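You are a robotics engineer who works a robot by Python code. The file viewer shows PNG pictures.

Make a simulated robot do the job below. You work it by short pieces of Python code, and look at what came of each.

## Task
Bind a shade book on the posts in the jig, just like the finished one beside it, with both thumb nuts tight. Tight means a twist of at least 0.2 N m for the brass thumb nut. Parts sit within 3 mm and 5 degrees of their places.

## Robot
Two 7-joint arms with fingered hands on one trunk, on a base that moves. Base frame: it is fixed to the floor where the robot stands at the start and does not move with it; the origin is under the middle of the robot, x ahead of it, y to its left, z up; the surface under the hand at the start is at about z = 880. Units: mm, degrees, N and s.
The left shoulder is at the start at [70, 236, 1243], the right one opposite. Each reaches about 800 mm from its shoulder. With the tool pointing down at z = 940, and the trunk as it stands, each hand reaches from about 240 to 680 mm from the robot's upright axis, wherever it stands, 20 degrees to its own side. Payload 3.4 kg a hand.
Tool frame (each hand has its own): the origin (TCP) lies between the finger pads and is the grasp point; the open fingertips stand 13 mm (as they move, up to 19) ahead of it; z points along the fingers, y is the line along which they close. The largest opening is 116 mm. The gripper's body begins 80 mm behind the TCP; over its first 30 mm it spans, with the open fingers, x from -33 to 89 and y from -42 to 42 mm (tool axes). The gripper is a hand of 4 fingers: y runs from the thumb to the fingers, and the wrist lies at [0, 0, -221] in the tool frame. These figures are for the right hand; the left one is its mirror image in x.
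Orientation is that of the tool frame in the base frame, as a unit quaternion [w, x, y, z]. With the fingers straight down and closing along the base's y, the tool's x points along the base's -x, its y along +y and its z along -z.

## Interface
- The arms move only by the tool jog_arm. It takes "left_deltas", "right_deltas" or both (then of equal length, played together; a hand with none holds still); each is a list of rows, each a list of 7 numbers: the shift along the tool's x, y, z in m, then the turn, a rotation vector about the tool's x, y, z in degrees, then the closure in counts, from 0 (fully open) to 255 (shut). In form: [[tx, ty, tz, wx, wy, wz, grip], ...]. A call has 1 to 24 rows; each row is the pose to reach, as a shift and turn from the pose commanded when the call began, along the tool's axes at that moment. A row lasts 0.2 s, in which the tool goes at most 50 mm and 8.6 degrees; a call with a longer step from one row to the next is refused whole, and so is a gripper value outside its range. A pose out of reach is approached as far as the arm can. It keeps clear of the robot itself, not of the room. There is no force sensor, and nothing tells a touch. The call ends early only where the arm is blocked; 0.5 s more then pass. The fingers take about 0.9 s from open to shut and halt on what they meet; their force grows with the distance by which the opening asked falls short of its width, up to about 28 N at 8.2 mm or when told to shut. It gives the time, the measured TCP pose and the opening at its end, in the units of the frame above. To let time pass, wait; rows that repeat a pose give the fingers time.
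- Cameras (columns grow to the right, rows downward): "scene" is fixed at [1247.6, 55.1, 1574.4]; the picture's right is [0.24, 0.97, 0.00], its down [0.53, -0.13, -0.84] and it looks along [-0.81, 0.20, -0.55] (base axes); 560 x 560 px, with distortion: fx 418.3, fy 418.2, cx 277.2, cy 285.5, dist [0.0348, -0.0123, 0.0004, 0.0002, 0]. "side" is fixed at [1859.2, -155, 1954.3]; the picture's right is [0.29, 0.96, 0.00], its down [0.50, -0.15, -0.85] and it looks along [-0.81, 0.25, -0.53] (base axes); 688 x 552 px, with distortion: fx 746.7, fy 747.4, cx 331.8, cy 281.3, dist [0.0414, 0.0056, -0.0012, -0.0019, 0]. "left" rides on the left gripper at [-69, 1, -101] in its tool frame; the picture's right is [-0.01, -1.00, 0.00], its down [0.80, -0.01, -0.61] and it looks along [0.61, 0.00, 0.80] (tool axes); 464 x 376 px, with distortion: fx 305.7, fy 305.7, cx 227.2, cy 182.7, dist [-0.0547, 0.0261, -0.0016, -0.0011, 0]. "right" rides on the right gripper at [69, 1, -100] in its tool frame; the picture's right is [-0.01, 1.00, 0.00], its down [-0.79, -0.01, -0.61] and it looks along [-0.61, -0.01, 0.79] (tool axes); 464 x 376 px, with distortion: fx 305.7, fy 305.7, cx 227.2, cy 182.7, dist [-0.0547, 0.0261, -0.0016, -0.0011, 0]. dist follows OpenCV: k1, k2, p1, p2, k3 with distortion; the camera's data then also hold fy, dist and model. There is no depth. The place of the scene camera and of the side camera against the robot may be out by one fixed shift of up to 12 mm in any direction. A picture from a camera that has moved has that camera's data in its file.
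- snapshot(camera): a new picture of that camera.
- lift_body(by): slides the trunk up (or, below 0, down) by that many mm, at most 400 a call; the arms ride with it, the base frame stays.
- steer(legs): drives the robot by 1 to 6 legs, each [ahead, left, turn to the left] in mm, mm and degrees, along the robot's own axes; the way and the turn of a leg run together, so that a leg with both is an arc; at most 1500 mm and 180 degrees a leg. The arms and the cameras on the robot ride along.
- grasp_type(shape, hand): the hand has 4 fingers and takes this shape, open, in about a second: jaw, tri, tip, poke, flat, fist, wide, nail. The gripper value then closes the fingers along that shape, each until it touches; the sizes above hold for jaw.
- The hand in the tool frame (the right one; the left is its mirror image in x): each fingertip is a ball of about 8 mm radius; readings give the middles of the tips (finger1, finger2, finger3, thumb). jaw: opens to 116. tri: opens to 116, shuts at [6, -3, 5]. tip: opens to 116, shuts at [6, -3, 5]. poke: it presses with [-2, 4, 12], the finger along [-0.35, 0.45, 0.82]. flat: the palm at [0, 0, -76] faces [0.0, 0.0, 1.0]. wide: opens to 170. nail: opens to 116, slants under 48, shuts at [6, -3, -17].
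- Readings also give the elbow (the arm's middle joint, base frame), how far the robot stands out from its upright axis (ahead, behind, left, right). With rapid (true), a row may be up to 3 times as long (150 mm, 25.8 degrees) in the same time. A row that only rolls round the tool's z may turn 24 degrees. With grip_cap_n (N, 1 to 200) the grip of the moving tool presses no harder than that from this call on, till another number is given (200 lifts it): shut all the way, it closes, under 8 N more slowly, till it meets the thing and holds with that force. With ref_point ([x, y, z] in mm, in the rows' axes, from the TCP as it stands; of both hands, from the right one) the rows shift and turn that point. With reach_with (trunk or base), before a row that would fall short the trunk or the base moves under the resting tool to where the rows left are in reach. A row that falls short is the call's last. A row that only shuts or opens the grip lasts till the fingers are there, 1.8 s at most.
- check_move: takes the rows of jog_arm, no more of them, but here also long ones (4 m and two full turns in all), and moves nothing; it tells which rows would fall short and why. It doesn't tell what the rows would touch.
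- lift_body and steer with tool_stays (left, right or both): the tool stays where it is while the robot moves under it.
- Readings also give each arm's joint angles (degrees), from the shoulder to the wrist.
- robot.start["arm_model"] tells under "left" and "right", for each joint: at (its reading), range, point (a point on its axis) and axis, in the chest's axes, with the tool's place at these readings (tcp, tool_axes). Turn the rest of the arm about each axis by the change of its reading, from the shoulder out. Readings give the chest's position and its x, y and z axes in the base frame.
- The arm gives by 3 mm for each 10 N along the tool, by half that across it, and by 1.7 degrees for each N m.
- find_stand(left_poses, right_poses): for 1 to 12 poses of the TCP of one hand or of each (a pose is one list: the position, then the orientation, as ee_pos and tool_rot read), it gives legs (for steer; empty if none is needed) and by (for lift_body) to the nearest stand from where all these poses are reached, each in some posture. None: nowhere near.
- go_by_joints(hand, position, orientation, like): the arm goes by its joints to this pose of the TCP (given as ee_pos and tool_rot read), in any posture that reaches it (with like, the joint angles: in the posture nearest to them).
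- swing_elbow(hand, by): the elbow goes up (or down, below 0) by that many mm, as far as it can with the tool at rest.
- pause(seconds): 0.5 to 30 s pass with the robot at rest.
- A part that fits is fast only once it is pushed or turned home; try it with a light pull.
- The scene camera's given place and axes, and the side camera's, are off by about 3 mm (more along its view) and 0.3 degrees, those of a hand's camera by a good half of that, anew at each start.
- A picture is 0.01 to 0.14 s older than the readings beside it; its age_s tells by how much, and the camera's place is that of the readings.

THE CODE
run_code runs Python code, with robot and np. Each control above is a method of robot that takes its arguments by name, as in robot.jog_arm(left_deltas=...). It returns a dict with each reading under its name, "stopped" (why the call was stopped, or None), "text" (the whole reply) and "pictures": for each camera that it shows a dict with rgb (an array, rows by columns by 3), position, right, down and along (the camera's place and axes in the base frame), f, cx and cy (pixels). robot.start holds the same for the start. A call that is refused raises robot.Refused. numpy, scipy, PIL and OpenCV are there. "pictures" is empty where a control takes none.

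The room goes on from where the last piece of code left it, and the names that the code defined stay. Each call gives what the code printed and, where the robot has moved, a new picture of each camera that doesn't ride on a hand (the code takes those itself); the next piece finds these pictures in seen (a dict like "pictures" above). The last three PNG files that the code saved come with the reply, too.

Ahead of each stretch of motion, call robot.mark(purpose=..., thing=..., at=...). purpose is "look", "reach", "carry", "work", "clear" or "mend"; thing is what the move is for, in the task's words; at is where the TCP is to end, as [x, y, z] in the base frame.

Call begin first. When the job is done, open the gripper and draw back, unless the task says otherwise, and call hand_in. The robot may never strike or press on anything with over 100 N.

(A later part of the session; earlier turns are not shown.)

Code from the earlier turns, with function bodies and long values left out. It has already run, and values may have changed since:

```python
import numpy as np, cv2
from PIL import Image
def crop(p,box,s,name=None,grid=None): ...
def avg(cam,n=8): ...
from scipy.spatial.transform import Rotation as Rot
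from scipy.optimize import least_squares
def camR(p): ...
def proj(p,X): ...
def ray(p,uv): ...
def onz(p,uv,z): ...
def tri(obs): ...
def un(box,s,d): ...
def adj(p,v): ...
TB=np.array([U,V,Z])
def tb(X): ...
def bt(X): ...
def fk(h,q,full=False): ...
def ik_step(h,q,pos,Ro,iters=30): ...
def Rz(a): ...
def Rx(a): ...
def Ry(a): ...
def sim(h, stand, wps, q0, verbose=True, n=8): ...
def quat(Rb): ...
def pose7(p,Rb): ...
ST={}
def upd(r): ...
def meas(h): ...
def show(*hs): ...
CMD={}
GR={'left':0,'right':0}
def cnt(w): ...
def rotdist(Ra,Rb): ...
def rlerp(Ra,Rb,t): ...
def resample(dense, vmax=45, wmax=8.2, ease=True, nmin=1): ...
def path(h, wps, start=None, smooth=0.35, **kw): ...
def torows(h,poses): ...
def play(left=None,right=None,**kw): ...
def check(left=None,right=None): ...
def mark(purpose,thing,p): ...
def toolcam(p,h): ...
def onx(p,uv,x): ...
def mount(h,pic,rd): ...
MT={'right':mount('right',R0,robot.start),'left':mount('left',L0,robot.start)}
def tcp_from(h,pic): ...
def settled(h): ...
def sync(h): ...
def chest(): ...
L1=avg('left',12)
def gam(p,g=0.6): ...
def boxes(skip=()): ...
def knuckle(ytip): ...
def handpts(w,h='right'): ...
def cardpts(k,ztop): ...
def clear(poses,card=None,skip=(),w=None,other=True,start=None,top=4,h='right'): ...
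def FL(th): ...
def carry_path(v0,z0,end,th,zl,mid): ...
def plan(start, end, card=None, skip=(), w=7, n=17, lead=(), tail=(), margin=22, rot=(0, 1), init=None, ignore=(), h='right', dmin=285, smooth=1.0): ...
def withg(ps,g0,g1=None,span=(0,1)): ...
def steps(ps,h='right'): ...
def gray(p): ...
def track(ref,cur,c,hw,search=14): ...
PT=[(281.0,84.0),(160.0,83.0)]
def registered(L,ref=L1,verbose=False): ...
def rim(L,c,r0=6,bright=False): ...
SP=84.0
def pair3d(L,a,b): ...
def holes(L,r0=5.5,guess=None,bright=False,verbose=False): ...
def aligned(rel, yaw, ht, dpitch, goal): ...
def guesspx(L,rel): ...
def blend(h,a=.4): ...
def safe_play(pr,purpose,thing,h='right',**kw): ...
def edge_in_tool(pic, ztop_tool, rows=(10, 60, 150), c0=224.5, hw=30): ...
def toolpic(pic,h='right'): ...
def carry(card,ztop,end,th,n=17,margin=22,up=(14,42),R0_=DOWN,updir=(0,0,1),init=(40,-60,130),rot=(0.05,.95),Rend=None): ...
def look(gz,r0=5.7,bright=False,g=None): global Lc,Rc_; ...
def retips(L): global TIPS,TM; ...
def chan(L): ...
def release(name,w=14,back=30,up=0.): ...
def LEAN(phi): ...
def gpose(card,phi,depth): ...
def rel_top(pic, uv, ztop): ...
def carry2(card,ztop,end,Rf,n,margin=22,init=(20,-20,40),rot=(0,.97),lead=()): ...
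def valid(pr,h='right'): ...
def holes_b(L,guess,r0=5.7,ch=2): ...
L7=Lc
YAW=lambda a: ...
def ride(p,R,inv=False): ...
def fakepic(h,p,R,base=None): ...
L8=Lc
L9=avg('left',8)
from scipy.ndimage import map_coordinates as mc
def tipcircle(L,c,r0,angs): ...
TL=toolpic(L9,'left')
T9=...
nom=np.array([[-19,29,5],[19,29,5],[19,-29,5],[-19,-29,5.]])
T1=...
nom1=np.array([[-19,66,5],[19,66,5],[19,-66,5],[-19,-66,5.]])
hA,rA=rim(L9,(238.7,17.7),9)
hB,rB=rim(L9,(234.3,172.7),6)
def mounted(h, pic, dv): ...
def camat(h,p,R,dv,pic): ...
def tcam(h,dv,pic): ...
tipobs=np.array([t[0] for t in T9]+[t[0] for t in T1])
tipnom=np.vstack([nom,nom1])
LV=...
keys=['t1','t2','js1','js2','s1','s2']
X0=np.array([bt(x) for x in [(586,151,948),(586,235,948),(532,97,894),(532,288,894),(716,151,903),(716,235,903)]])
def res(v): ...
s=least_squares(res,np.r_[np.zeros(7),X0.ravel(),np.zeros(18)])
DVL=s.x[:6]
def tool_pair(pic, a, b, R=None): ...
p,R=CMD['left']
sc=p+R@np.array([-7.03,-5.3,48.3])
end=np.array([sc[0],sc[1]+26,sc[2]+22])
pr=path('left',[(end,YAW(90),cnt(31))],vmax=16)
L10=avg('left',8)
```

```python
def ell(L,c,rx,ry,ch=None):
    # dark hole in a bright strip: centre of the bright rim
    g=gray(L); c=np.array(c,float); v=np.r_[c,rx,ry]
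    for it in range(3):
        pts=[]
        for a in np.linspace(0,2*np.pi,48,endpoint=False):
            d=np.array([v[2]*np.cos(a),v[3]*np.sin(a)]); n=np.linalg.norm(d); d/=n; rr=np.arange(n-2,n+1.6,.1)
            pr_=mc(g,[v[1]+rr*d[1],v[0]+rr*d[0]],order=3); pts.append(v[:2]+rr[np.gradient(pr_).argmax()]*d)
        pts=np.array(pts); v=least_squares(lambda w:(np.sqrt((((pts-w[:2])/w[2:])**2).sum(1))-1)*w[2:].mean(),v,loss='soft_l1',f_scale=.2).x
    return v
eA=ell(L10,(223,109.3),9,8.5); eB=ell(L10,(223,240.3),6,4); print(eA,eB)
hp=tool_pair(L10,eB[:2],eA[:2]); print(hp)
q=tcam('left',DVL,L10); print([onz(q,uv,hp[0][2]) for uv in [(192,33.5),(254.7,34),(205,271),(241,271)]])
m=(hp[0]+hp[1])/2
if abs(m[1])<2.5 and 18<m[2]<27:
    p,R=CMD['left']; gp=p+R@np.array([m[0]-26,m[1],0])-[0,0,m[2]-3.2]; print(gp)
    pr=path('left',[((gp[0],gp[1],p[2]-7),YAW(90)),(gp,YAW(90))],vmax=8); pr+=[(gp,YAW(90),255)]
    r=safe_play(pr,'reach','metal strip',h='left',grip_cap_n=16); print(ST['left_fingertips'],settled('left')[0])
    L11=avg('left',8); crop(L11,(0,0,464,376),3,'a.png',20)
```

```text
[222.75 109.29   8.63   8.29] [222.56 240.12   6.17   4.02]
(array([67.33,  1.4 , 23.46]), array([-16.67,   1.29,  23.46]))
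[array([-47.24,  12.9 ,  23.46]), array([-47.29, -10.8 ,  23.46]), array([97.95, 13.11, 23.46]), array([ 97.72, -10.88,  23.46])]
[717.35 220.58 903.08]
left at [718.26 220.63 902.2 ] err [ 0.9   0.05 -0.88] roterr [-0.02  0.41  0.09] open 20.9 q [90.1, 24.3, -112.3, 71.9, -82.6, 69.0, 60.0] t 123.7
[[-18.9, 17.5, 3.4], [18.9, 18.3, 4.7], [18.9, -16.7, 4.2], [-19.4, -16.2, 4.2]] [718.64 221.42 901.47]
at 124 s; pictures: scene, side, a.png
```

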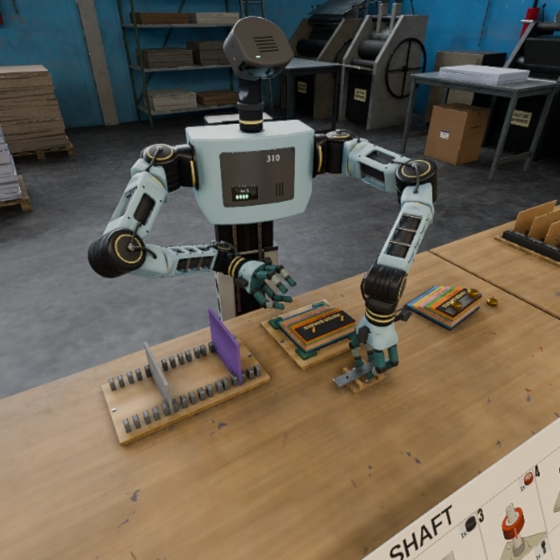

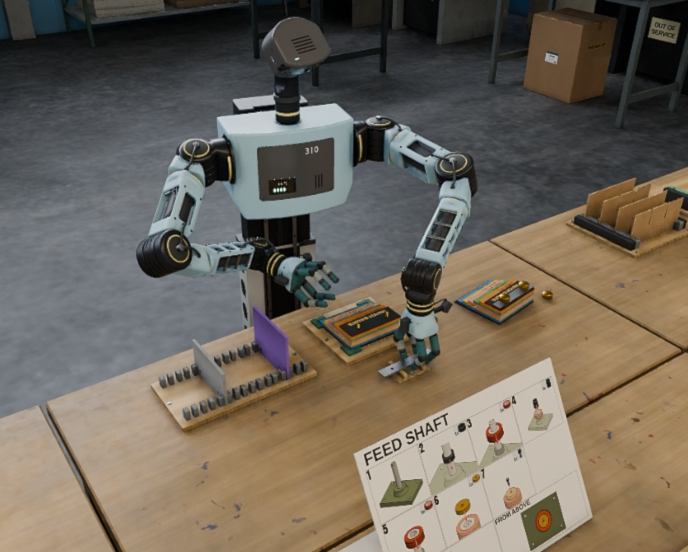

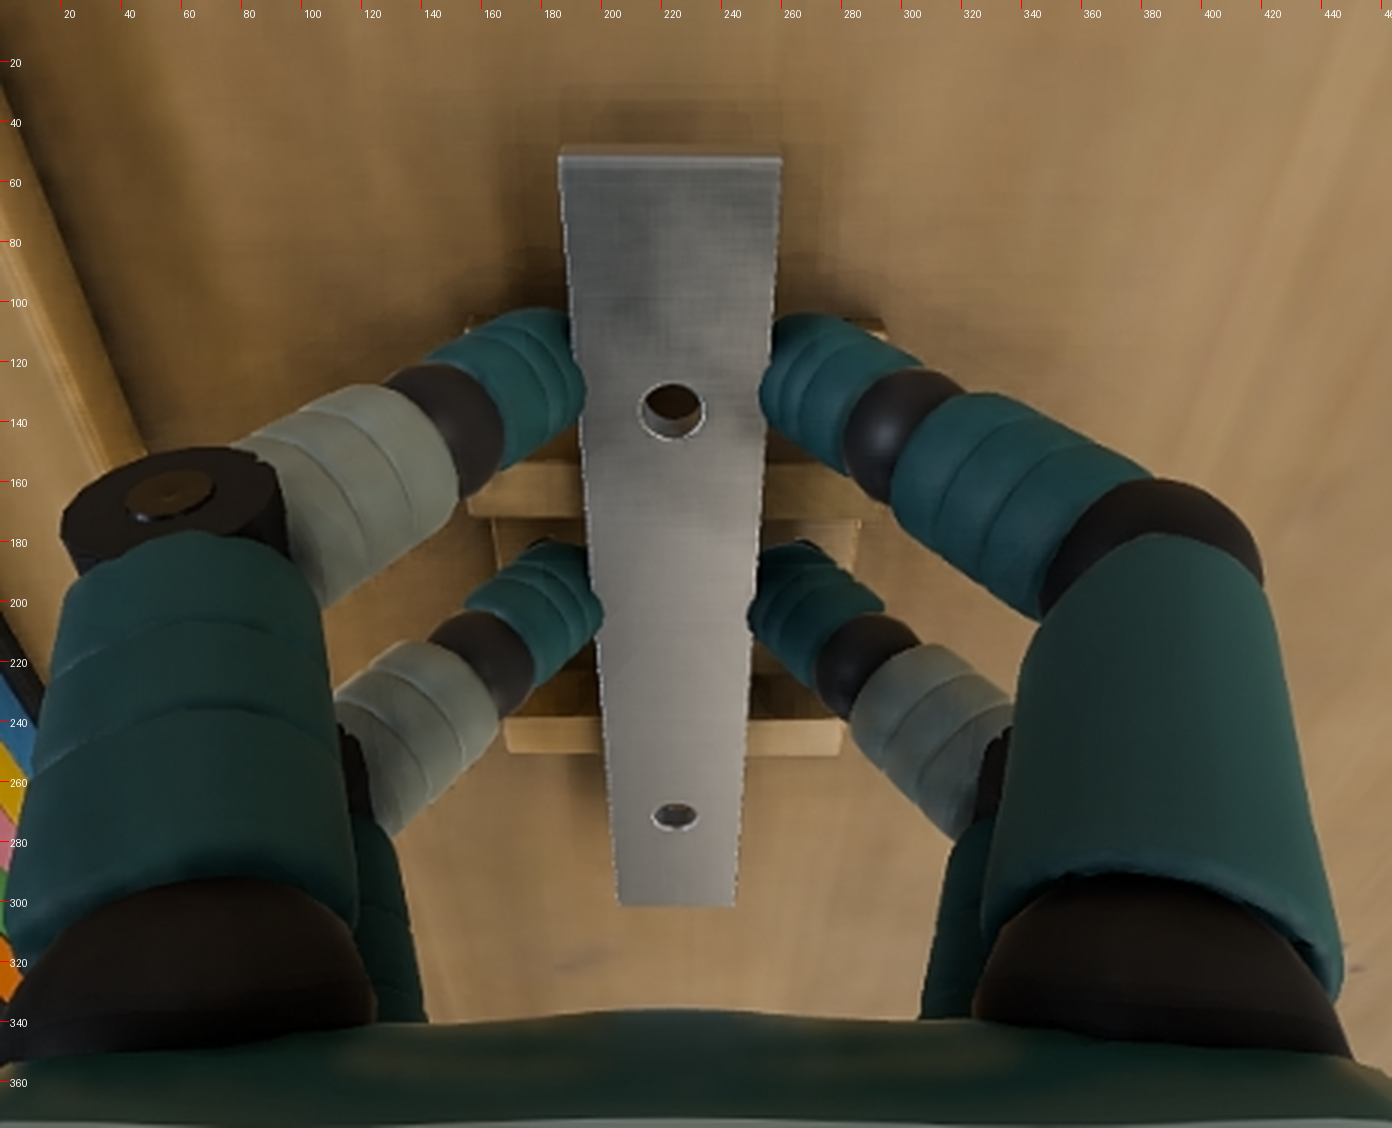

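```python
eA=ell(L11,(224.3,136.3),10,9); eB=ell(L11,(225,271.5),6.5,4); HP=tool_pair(L11,eB[:2],eA[:2]); print(eA,eB,HP)
p,R=CMD['left']; hm=(HP[0]+HP[1])/2
end=np.array([587.3,194.0,0])-R@np.array([hm[0],hm[1],0]); end[2]=964.5; print(end)
pr=path('left',[(p+[0,0,45],None),((650,end[1],986),None),((end[0]+4,end[1],982),None),(end,None)],vmax=24,smooth=.45)
for q in pr: print(q[0])
r=safe_play(pr,'carry','metal strip',h='left'); print(ST['left_fingertips'],settled('left')[0])
L12=avg('left',8); crop(gam(L12,.8),(0,0,464,376),3,'a.png',20)
RV1=avg('right',8); crop(gam(RV1),(170,0,300,200),6,'b.png',10)
```

```text
[223.53 136.5    9.98   8.98] [224.7  271.36   6.82   3.91] (array([68.87, -0.06,  1.95]), array([-15.13,   0.73,   1.95]))
[587.64 220.87 964.5 ]
[717.35 220.58 917.17]
[714.36 220.6  940.18]
[698.83 220.66 957.5 ]
[678.82 220.75 969.73]
[657.41 220.82 979.31]
[634.5  220.86 984.16]
[611.07 220.87 983.16]
[590.1  220.87 974.77]
[587.64 220.87 964.5 ]
left at [586.5  220.74 964.7 ] err [-1.14 -0.13  0.2 ] roterr [0.12 0.23 0.19] open 20.6 q [100.6, 35.8, -111.5, 110.4, -87.0, 72.8, 86.4] t 126.0
[[-18.9, 17.5, 3.4], [18.9, 18.3, 4.7], [18.9, -16.7, 4.2], [-19.4, -16.2, 4.2]] [586.75 219.21 962.96]
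at 126 s; pictures: scene, side, a.png, b.png
```

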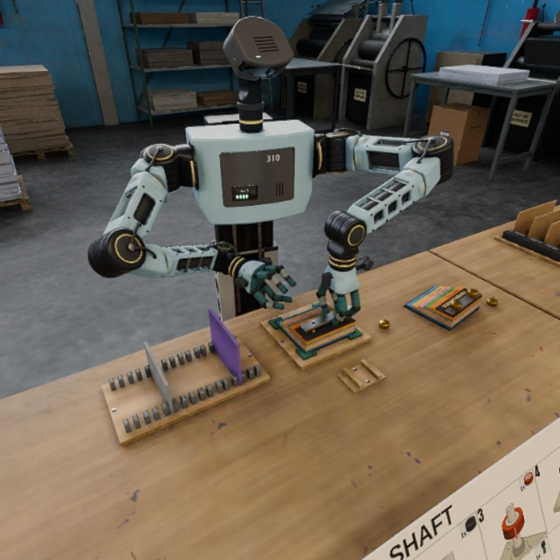

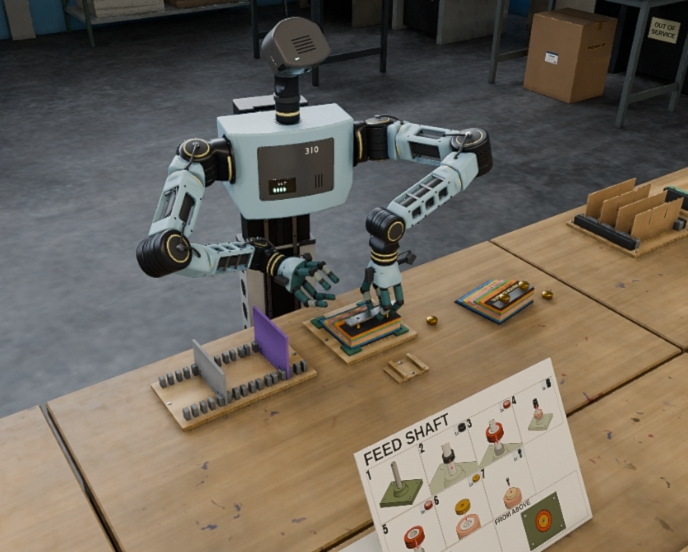

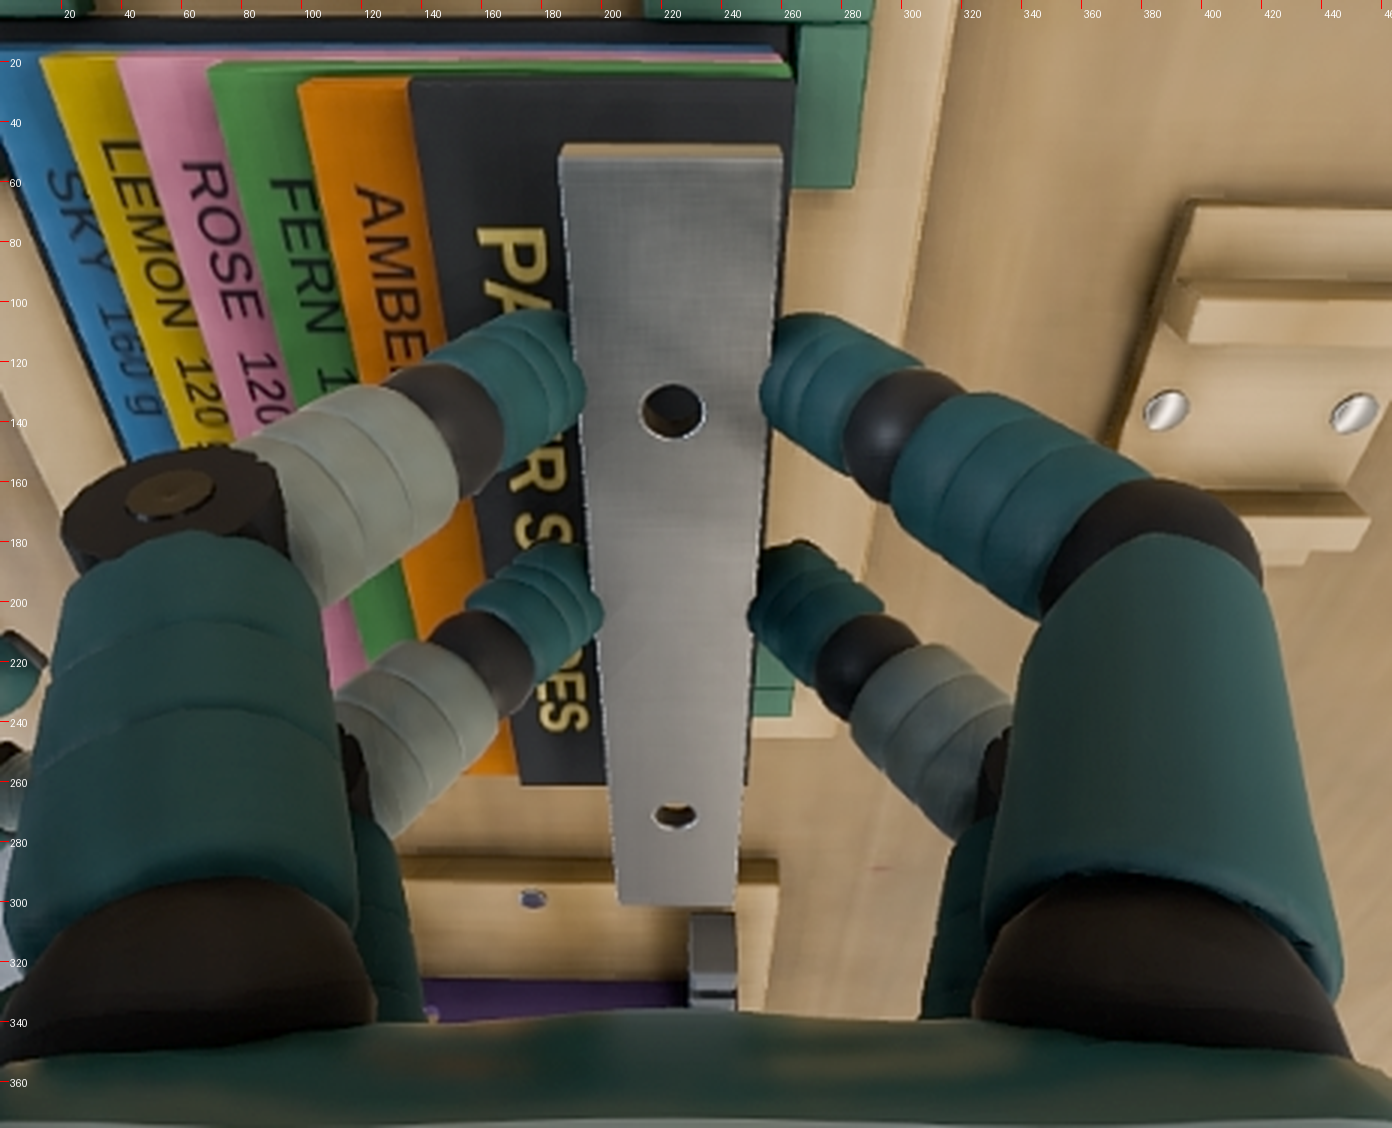

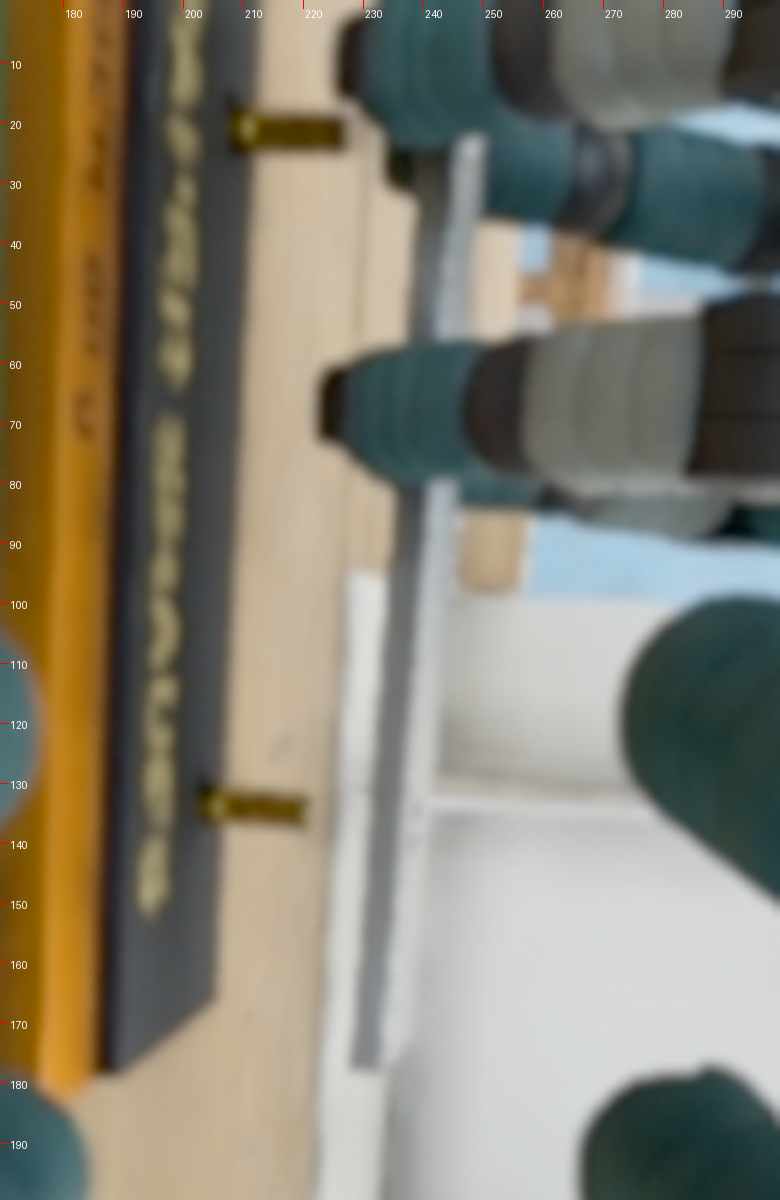

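```python
def edgepts(L,a,b,n=20,hw=2.5,span=(.05,.95)):
    im=(255*(L['rgb']/255.)**.6).astype(np.float32); a=np.array(a,float); b=np.array(b,float); d=(b-a)/np.linalg.norm(b-a); nn=np.array([-d[1],d[0]]); out=[]
    rr=np.arange(-hw,hw+.01,.1)
    for t in np.linspace(*span,n):
        c=a+(b-a)*t
        pr_=np.stack([np.mean([mc(im[...,k],[c[1]+rr*nn[1]+o*d[1],c[0]+rr*nn[0]+o*d[0]],order=1) for o in(-1,0,1)],0) for k in range(3)],1)
        g=np.linalg.norm(np.gradient(pr_,axis=0),axis=1); g=np.convolve(g,np.ones(9)/9,'same'); i=g.argmax(); w=np.clip(g-.6*g[i],0,None); w[np.abs(rr-rr[i])>1]=0
        out.append(c+nn*(w*rr).sum()/w.sum())
    return np.array(out)
def fit_cover(cam,edges,x0,upsign=1,W=144.,D=None,tf=lambda X:X):
    # edges: near, sideA(+v), sideB(-v), far ; x0 = [cx,cy,yaw,z,D]; origin at the middle of the near edge
    rays={k:[ray(cam,uv) for uv in v] for k,v in edges.items()}
    def f(x):
        c,s_=np.cos(np.radians(x[2])),np.sin(np.radians(x[2])); e1=np.array([c,s_]); e2=np.array([-s_,c])*upsign; out=[]
        for k,rs in rays.items():
            Q=np.array([tf(o+d*(x[3]-o[2])/d[2])[:2] for o,d in rs])-x[:2]
            out.append({'near':Q@e1,'A':Q@e2-W/2,'B':Q@e2+W/2,'far':Q@e1-x[4]}[k])
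        return np.r_[np.concatenate(out),(x[4]-52)*.01]
    s=least_squares(f,x0,loss='soft_l1',f_scale=.15); print('rms',np.sqrt(np.mean(s.fun**2))); return s.x
c7=mounted('left',L7,DVL)
E7=dict(near=edgepts(L7,(131.3,122.1),(312.3,121.9)),A=edgepts(L7,(118.6,57),(131.3,122.1),span=(.25,.95)),B=edgepts(L7,(324,57),(312.3,121.9),span=(.1,.95)))
x7=fit_cover(c7,E7,[550,194,0,932,52],tf=tb); print(x7)
print('tips in L7',[track(chan(L1),chan(L7),c,(5,5),6) for c in PT])
for dz in (13,14,15,16):
    T=[tb(onz(c7,track(chan(L1),chan(L7),c,(5,5),6)[0],x7[3]+dz)) for c in PT]
    c,s_=np.cos(np.radians(x7[2])),np.sin(np.radians(x7[2])); print(dz,[np.array([[c,s_],[-s_,c]])@(t[:2]-x7[:2]) for t in T])
q=tcam('left',DVL,L12)
E12=dict(near=np.vstack([edgepts(L12,(137,28),(148.5,105)),edgepts(L12,(170.3,240),(173.3,260),n=8)]),A=edgepts(L12,(137,27),(264.7,26.5),hw=1.2),B=edgepts(L12,(173.3,261),(201,261)),far=np.vstack([edgepts(L12,(264.5,28),(259.3,100),hw=1.2),edgepts(L12,(250.5,235),(248.7,260),n=8,hw=1.2)]))
x12=fit_cover(q,E12,[26,37,-90,32,52],upsign=-1); print(x12)
crop(gam(L12),(125,10,285,70),9,'a.png',5)
a=crop(gam(L7),(110,48,180,128),10,None,5); b=crop(gam(L7),(262,48,332,128),10,None,5)
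Image.fromarray(np.hstack([np.array(a),np.array(b)])).save('b.png')
```

```text
rms 0.08873836276402593
[550.19 194.65   0.6  934.26  52.  ]
tips in L7 [(array([282.28,  84.66]), 0.9904695043711046), (array([161.15,  83.74]), 0.9883563681009274)]
13 [array([ 35.38, -42.26]), array([35.95, 41.21])]
14 [array([ 35.74, -42.07]), array([36.31, 40.99])]
15 [array([ 36.1 , -41.89]), array([36.67, 40.77])]
16 [array([ 36.47, -41.7 ]), array([37.03, 40.55])]
rms 0.09129234906816121
[ 23.41  35.36 -90.31  29.15  50.94]
at 126 s; pictures: a.png, b.png
```

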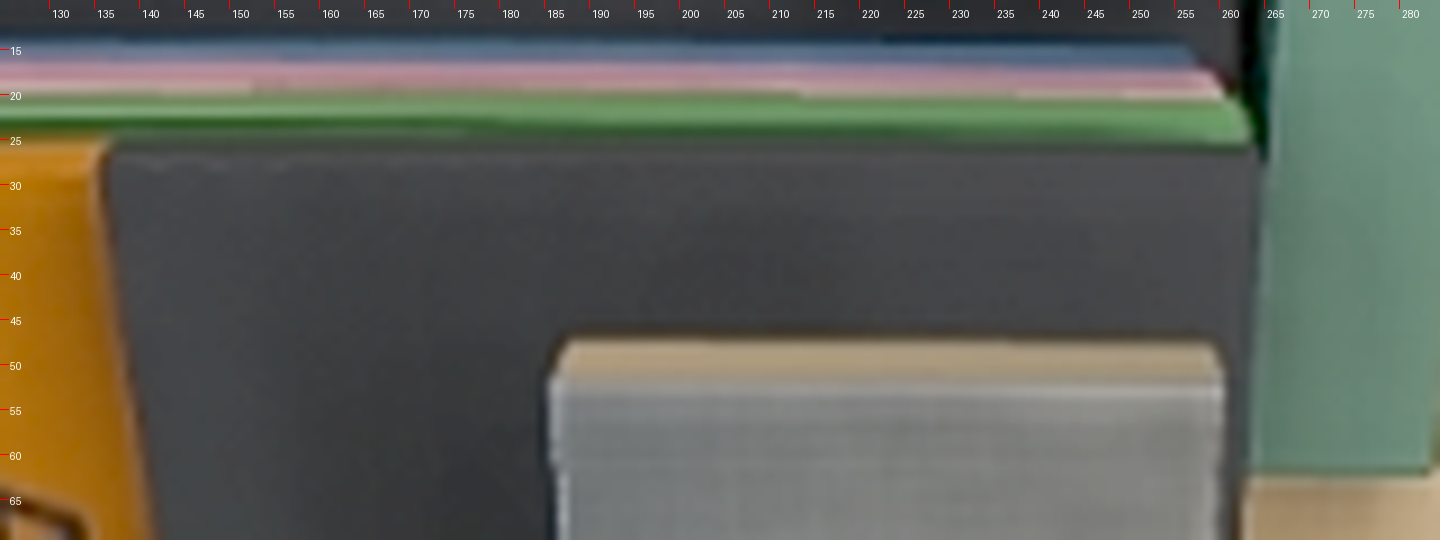

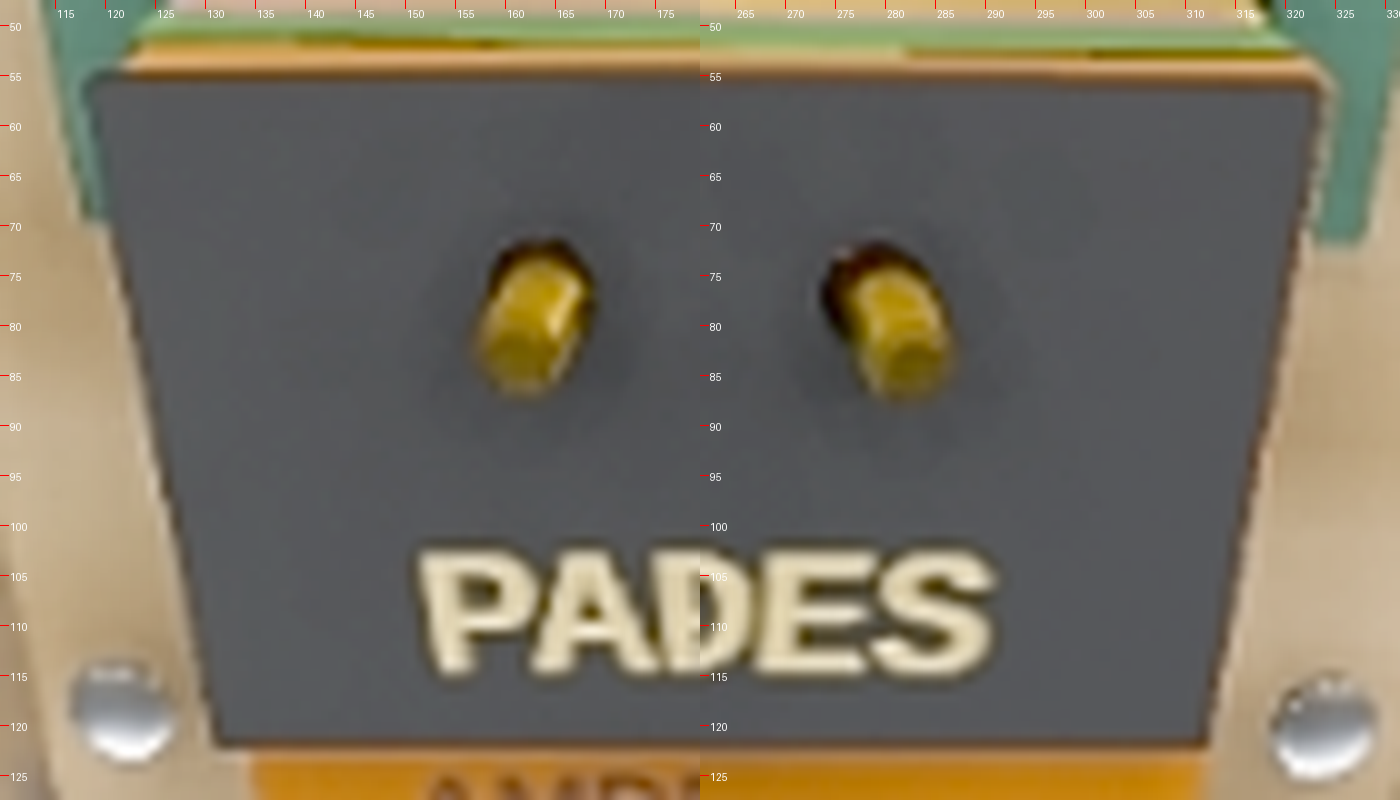

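```python
import inspect
print(CMD, GR)
show()
```

```text
{'left': (array([587.64, 220.87, 964.5 ]), array([[-0., -1.,  0.],
       [-1.,  0.,  0.],
       [ 0.,  0., -1.]])), 'right': (array([461.97, 148.39, 974.81]), array([[-0.41,  0.16,  0.9 ],
       [ 0.91,  0.07,  0.4 ],
       [ 0.  ,  0.99, -0.17]]))} {'left': np.float64(255.0), 'right': np.float64(175.86206896551727)}
left [586.5  220.74 964.7 ] x [0.003, -1.0, -0.002] z [-0.004, 0.002, -1.0] open 20.6 q [100.6, 35.8, -111.5, 110.4, -87.0, 72.8, 86.4] elb [ 537.87  507.87 1275.2 ]
right [463.86 148.36 973.2 ] x [-0.408, 0.913, 0.004] z [0.898, 0.403, -0.175] open 35.6 q [69.5, 31.3, -137.6, 137.1, -49.8, -83.8, 109.0] elb [ 346.18 -203.53 1136.4 ]
t 126.0 stopped None chest [ 154.5   214.76 1242.8 ]
at 126 s; pictures: none, as the robot has not moved
```

```python
L12=avg('left',12); RV=avg('right',12)
crop(gam(L12),(0,0,464,376),2,'a.png',grid=20)
crop(gam(L12),(140,0,320,140),6,'b.png',grid=10)
crop(gam(RV),(130,0,330,200),5,'c.png',grid=10)
```

```text
at 126 s; pictures: a.png, b.png, c.png
```

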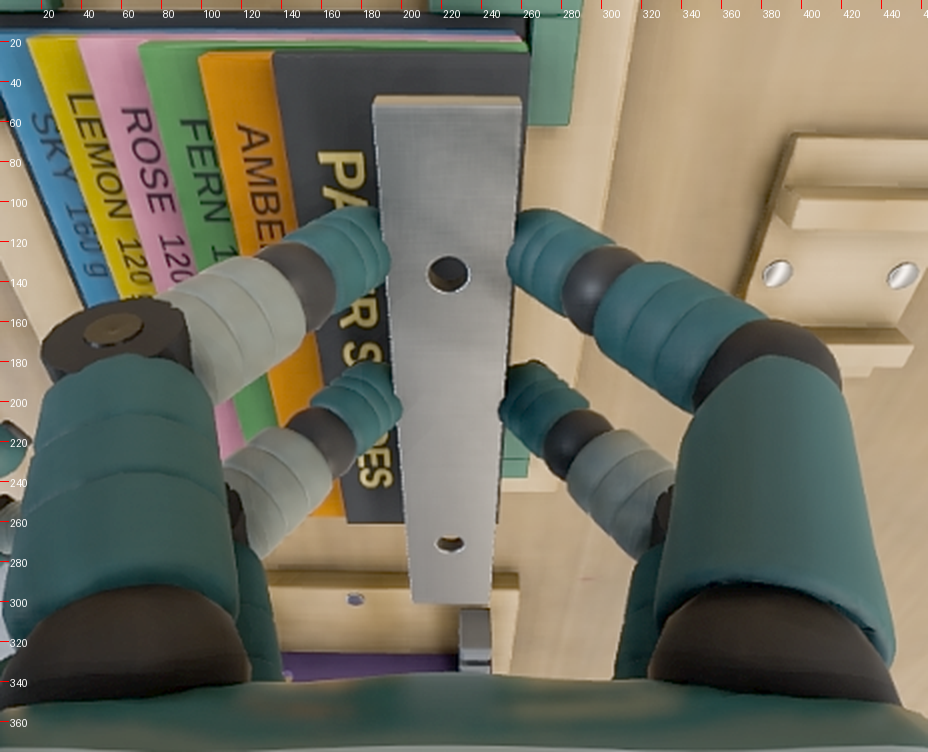

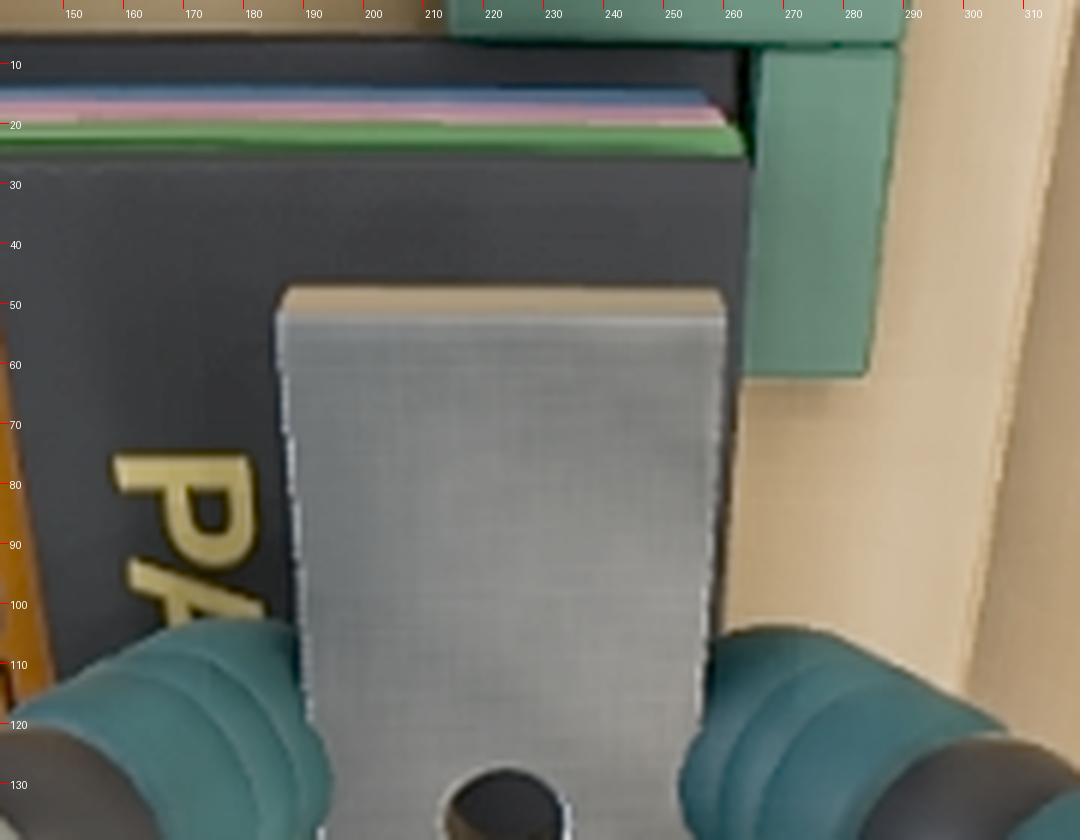

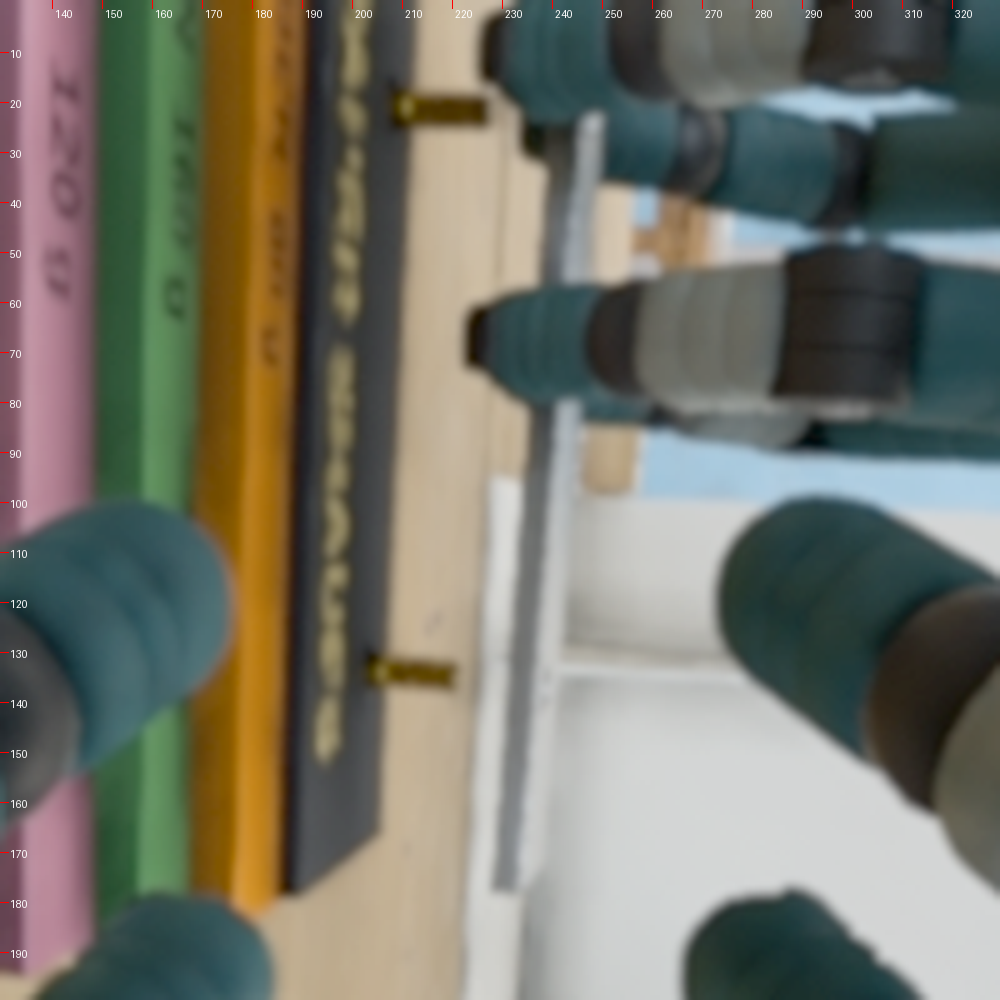

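```python
g=L12['rgb'].astype(float)
print(np.round(g[22:33,140:180].mean(1),1))
print(np.round(g[22:33,200:250].mean(1),1))
def contrast(p,lo,hi):
    q=dict(p); q['rgb']=np.clip((p['rgb'].astype(float)-lo)/(hi-lo)*255,0,255).astype(np.uint8); return q
crop(contrast(L12,10,70),(120,10,280,70),7,'a.png',grid=10)
crop(contrast(L12,10,120),(150,220,280,290),8,'b.png',grid=10)
crop(gam(L12),(205,115,245,155),16,'c.png',grid=10)
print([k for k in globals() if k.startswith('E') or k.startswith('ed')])
```

```text
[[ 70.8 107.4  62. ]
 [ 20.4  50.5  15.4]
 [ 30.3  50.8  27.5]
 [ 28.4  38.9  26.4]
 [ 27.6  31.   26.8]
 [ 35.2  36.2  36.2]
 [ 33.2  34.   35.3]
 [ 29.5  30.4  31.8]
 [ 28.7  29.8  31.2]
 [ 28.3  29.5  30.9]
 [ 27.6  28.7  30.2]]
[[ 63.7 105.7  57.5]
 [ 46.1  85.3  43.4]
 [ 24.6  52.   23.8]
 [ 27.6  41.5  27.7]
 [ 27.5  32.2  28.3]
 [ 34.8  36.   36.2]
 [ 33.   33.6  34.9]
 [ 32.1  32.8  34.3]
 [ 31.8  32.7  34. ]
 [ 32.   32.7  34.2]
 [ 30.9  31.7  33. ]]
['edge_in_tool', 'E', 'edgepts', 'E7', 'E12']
at 126 s; pictures: a.png, b.png, c.png
```

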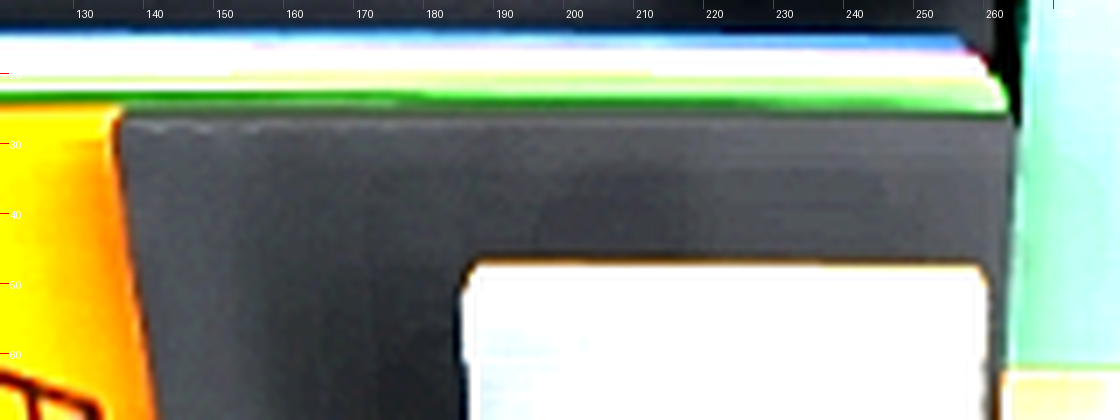

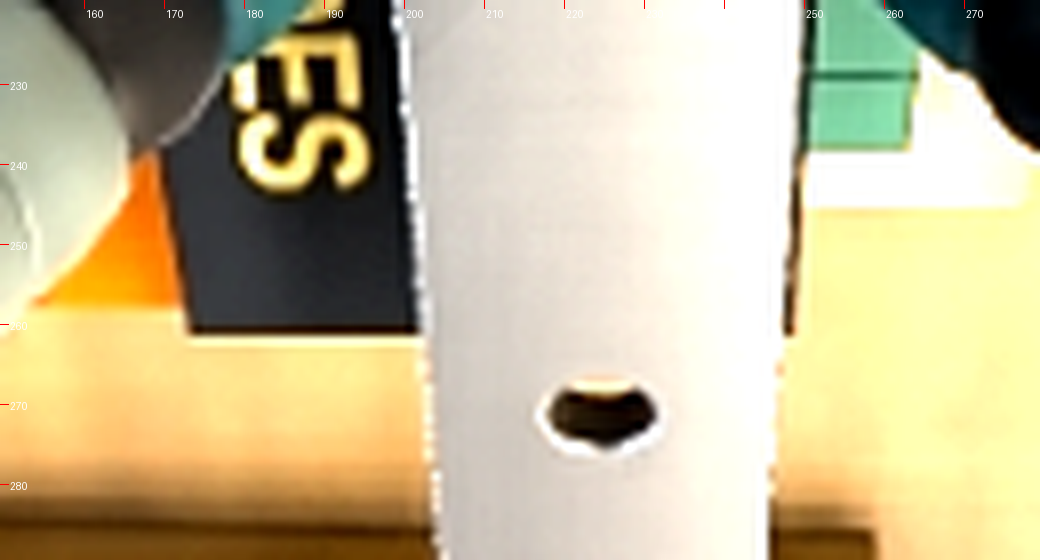

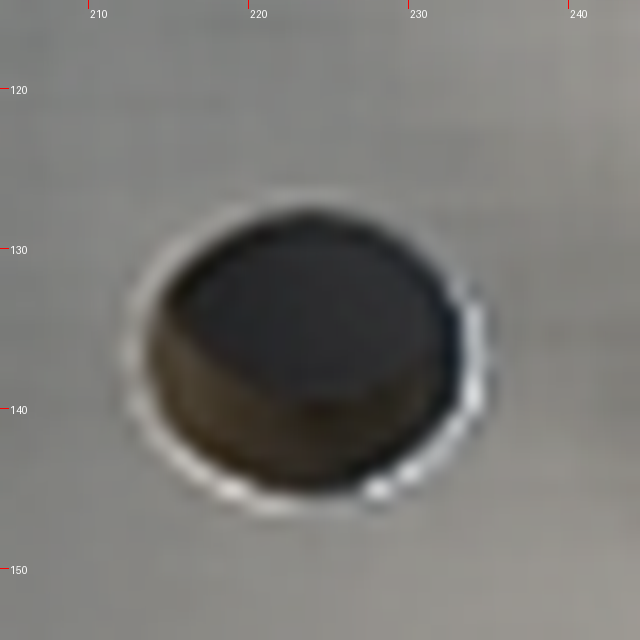

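```python
print({k:(v[0],v[-1],len(v)) for k,v in E12.items()})
E13=dict(E12); E13['A']=np.array([[x,26.6] for x in np.linspace(142,255,12)])
q=tcam('left',DVL,L12)
for up in (-1,1):
    x=fit_cover(q,E13,[23.4,35.4,-90.3,29.2,51],upsign=up) if up==-1 else None
    if x is not None:
        print(x)
        c,s_=np.cos(np.radians(x[2])),np.sin(np.radians(x[2])); e1=np.array([c,s_]); e2=np.array([-s_,c])*up
        print('post1',x[:2]+35.9*e1-42.5*e2,'post2',x[:2]+36.5*e1+41.5*e2,'HP',HP)
# right camera: post rays
def vv(pic,uv,u): 
    o,d=ray(pic,uv); return o+d*(u-o[0])/d[0]
crop(gam(RV),(195,110,255,195),12,'a.png',grid=10)
crop(gam(RV),(200,0,260,60),14,'b.png',grid=10)
```

```text
{'near': (array([135.66,  32.14]), array([172.66, 259.07]), 28), 'A': (array([143.38,  26.46]), array([258.31,  25.7 ]), 20), 'B': (array([174.69, 261.5 ]), array([199.62, 261.5 ]), 20), 'far': (array([264.6 ,  31.63]), array([248.29, 258.71]), 28)}
rms 0.07858893999238231
[ 23.49  35.38 -90.3   29.21  50.97]
post1 [65.8  -0.75] post2 [-18.2  -0.9] HP (array([68.87, -0.06,  1.95]), array([-15.13,   0.73,   1.95]))
at 126 s; pictures: a.png, b.png
```

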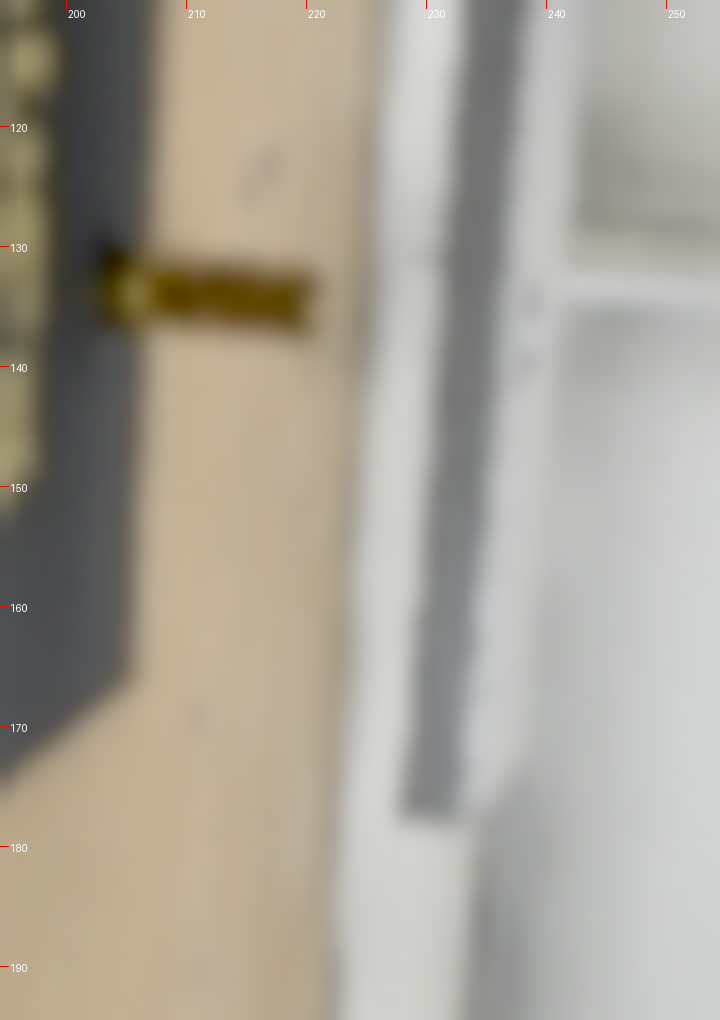

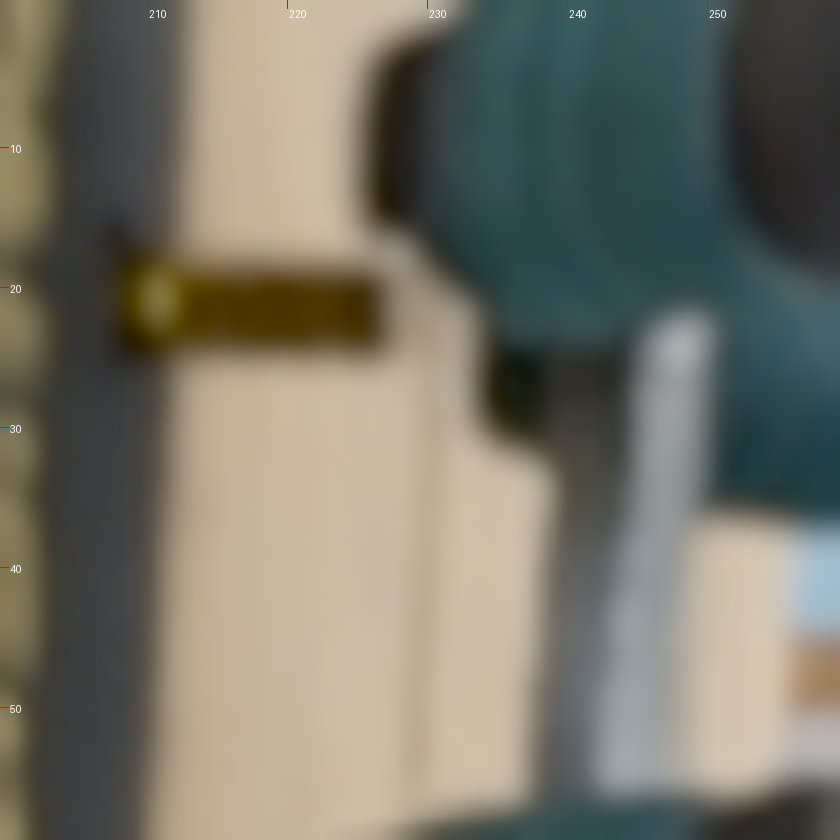

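```python
RV=avg('right',24)
def onu(pic,uv,u):
    o,d=ray(pic,uv); o=tb(o); d=TB@d; return o+d*(u-o[0])/d[0]
print('cam',tb(RV['position']))
G=RV['rgb'].astype(float)
def cen(col,r0,r1):
    pr=G[r0:r1,col,2]; bg=np.linspace(pr[:2].mean(),pr[-2:].mean(),len(pr)); w=np.clip(1-pr/bg,0,None); w[w<.15]=0
    return (w*np.arange(r0,r1)).sum()/w.sum(), w.sum()
for col in range(209,220,2): 
    r,w=cen(col,126,144); print('p1',col,round(r,2),round(w,2),onu(RV,(col,r),587))
for col in range(214,225,2): 
    r,w=cen(col,14,30); print('p2',col,round(r,2),round(w,2),onu(RV,(col,r),587))
print(np.round(G[128:146,236:241].mean(2),0))
print(np.round(G[172:183,227:235].mean(2),0))
print('hole',onu(RV,(238.5,137),587),'end',onu(RV,(230.5,177.7),575))
print('cover end',onu(RV,(188,178.5),551),onu(RV,(205.3,166.5),602))
print('tip1',onu(RV,(220.5,134.8),587),'tip2',onu(RV,(227,21.7),587))
print('strip under',onu(RV,(230.6,137),575),onu(RV,(238,35),575))
# strip ends in the left camera
for uv in [(186,52.5),(260,52.5),(205.5,301),(245.5,301)]: print(onz(q,uv,1.95))
```

```text
cam [344.81 171.36 993.9 ]
p1 209 133.75 5.82 [587.   151.27 939.9 ]
p1 211 134.05 5.71 [587.   151.15 941.55]
p1 213 134.25 5.7 [587.   151.11 943.19]
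p1 215 134.38 5.66 [587.   151.13 944.83]
p1 217 134.55 5.52 [587.   151.1  946.46]
p1 219 134.68 5.5 [587.   151.12 948.1 ]
p2 214 21.53 7.15 [587.   234.8  939.72]
p2 216 21.57 7.0 [587.   234.8  941.25]
p2 218 21.62 7.08 [587.   234.79 942.78]
p2 220 21.65 7.06 [587.  234.8 944.3]
p2 222 21.68 7.01 [587.   234.8  945.81]
p2 224 21.85 6.62 [587.   234.71 947.33]
[[ 84. 120. 154. 169. 170.]
 [ 86. 123. 156. 170. 169.]
 [ 87. 123. 155. 169. 170.]
 [ 87. 122. 154. 168. 170.]
 [ 90. 125. 154. 166. 169.]
 [ 96. 130. 153. 159. 166.]
 [101. 135. 150. 151. 162.]
 [104. 137. 149. 148. 160.]
 [106. 140. 154. 155. 162.]
 [109. 143. 161. 166. 166.]
 [113. 145. 160. 166. 164.]
 [116. 144. 151. 156. 159.]
 [117. 144. 148. 153. 158.]
 [117. 145. 153. 161. 162.]
 [120. 150. 161. 167. 164.]
 [126. 157. 168. 170. 164.]
 [131. 161. 172. 172. 164.]
 [134. 162. 172. 172. 164.]]
[[182. 151. 109.  88.  88.  96. 127. 163.]
 [179. 143. 103.  87.  87.  95. 123. 157.]
 [177. 139.  99.  86.  87.  94. 121. 155.]
 [174. 133.  95.  86.  87.  97. 125. 155.]
 [171. 127.  92.  86.  88. 100. 128. 151.]
 [170. 132. 104.  99.  97. 107. 128. 141.]
 [176. 153. 139. 133. 126. 127. 135. 135.]
 [182. 176. 171. 167. 159. 154. 150. 137.]
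 [185. 185. 185. 182. 177. 171. 159. 138.]
 [185. 186. 186. 184. 179. 173. 158. 133.]
 [184. 185. 185. 183. 179. 172. 156. 128.]]
hole [587.   150.44 963.89] end [575.   119.62 961.27]
cover end [551.   121.49 934.06] [602.   121.42 934.58]
tip1 [587.   151.11 949.32] tip2 [587.   234.85 949.59]
strip under [575.   151.03 959.37] [575.   223.09 960.2 ]
[-45.8   12.92   1.95]
[-46.03 -11.03   1.95]
[98.92 11.61  1.95]
[ 98.7  -12.97   1.95]
at 126 s; pictures: none, as the robot has not moved
```

```python
p0,R0=CMD['left']
mid=(HP[0]+HP[1])/2
R1=Rz(-0.6)@R0
p1=p0+R0@mid+np.array([1.15,1.5,-7.])-R1@mid
pr=[(p0+(p1-p0)*t,rlerp(R0,R1,t),255) for t in (.6,1)]
safe_play(pr,'carry','metal strip',h='left')
L13=avg('left',12); RV=avg('right',24)
crop(gam(L13),(0,0,464,376),2,'a.png',grid=20)
crop(gam(RV),(195,110,255,195),12,'b.png',grid=10)
crop(gam(L13),(205,115,245,155),16,'c.png',grid=10)
```

```text
left at [588.25 221.35 956.8 ] err [-0.82 -1.01 -0.7 ] roterr [0.05 0.32 0.05] open 20.6 q [99.8, 35.9, -112.0, 109.9, -87.7, 72.2, 85.4] t 126.7
at 127 s; pictures: scene, side, a.png, b.png, c.png
```

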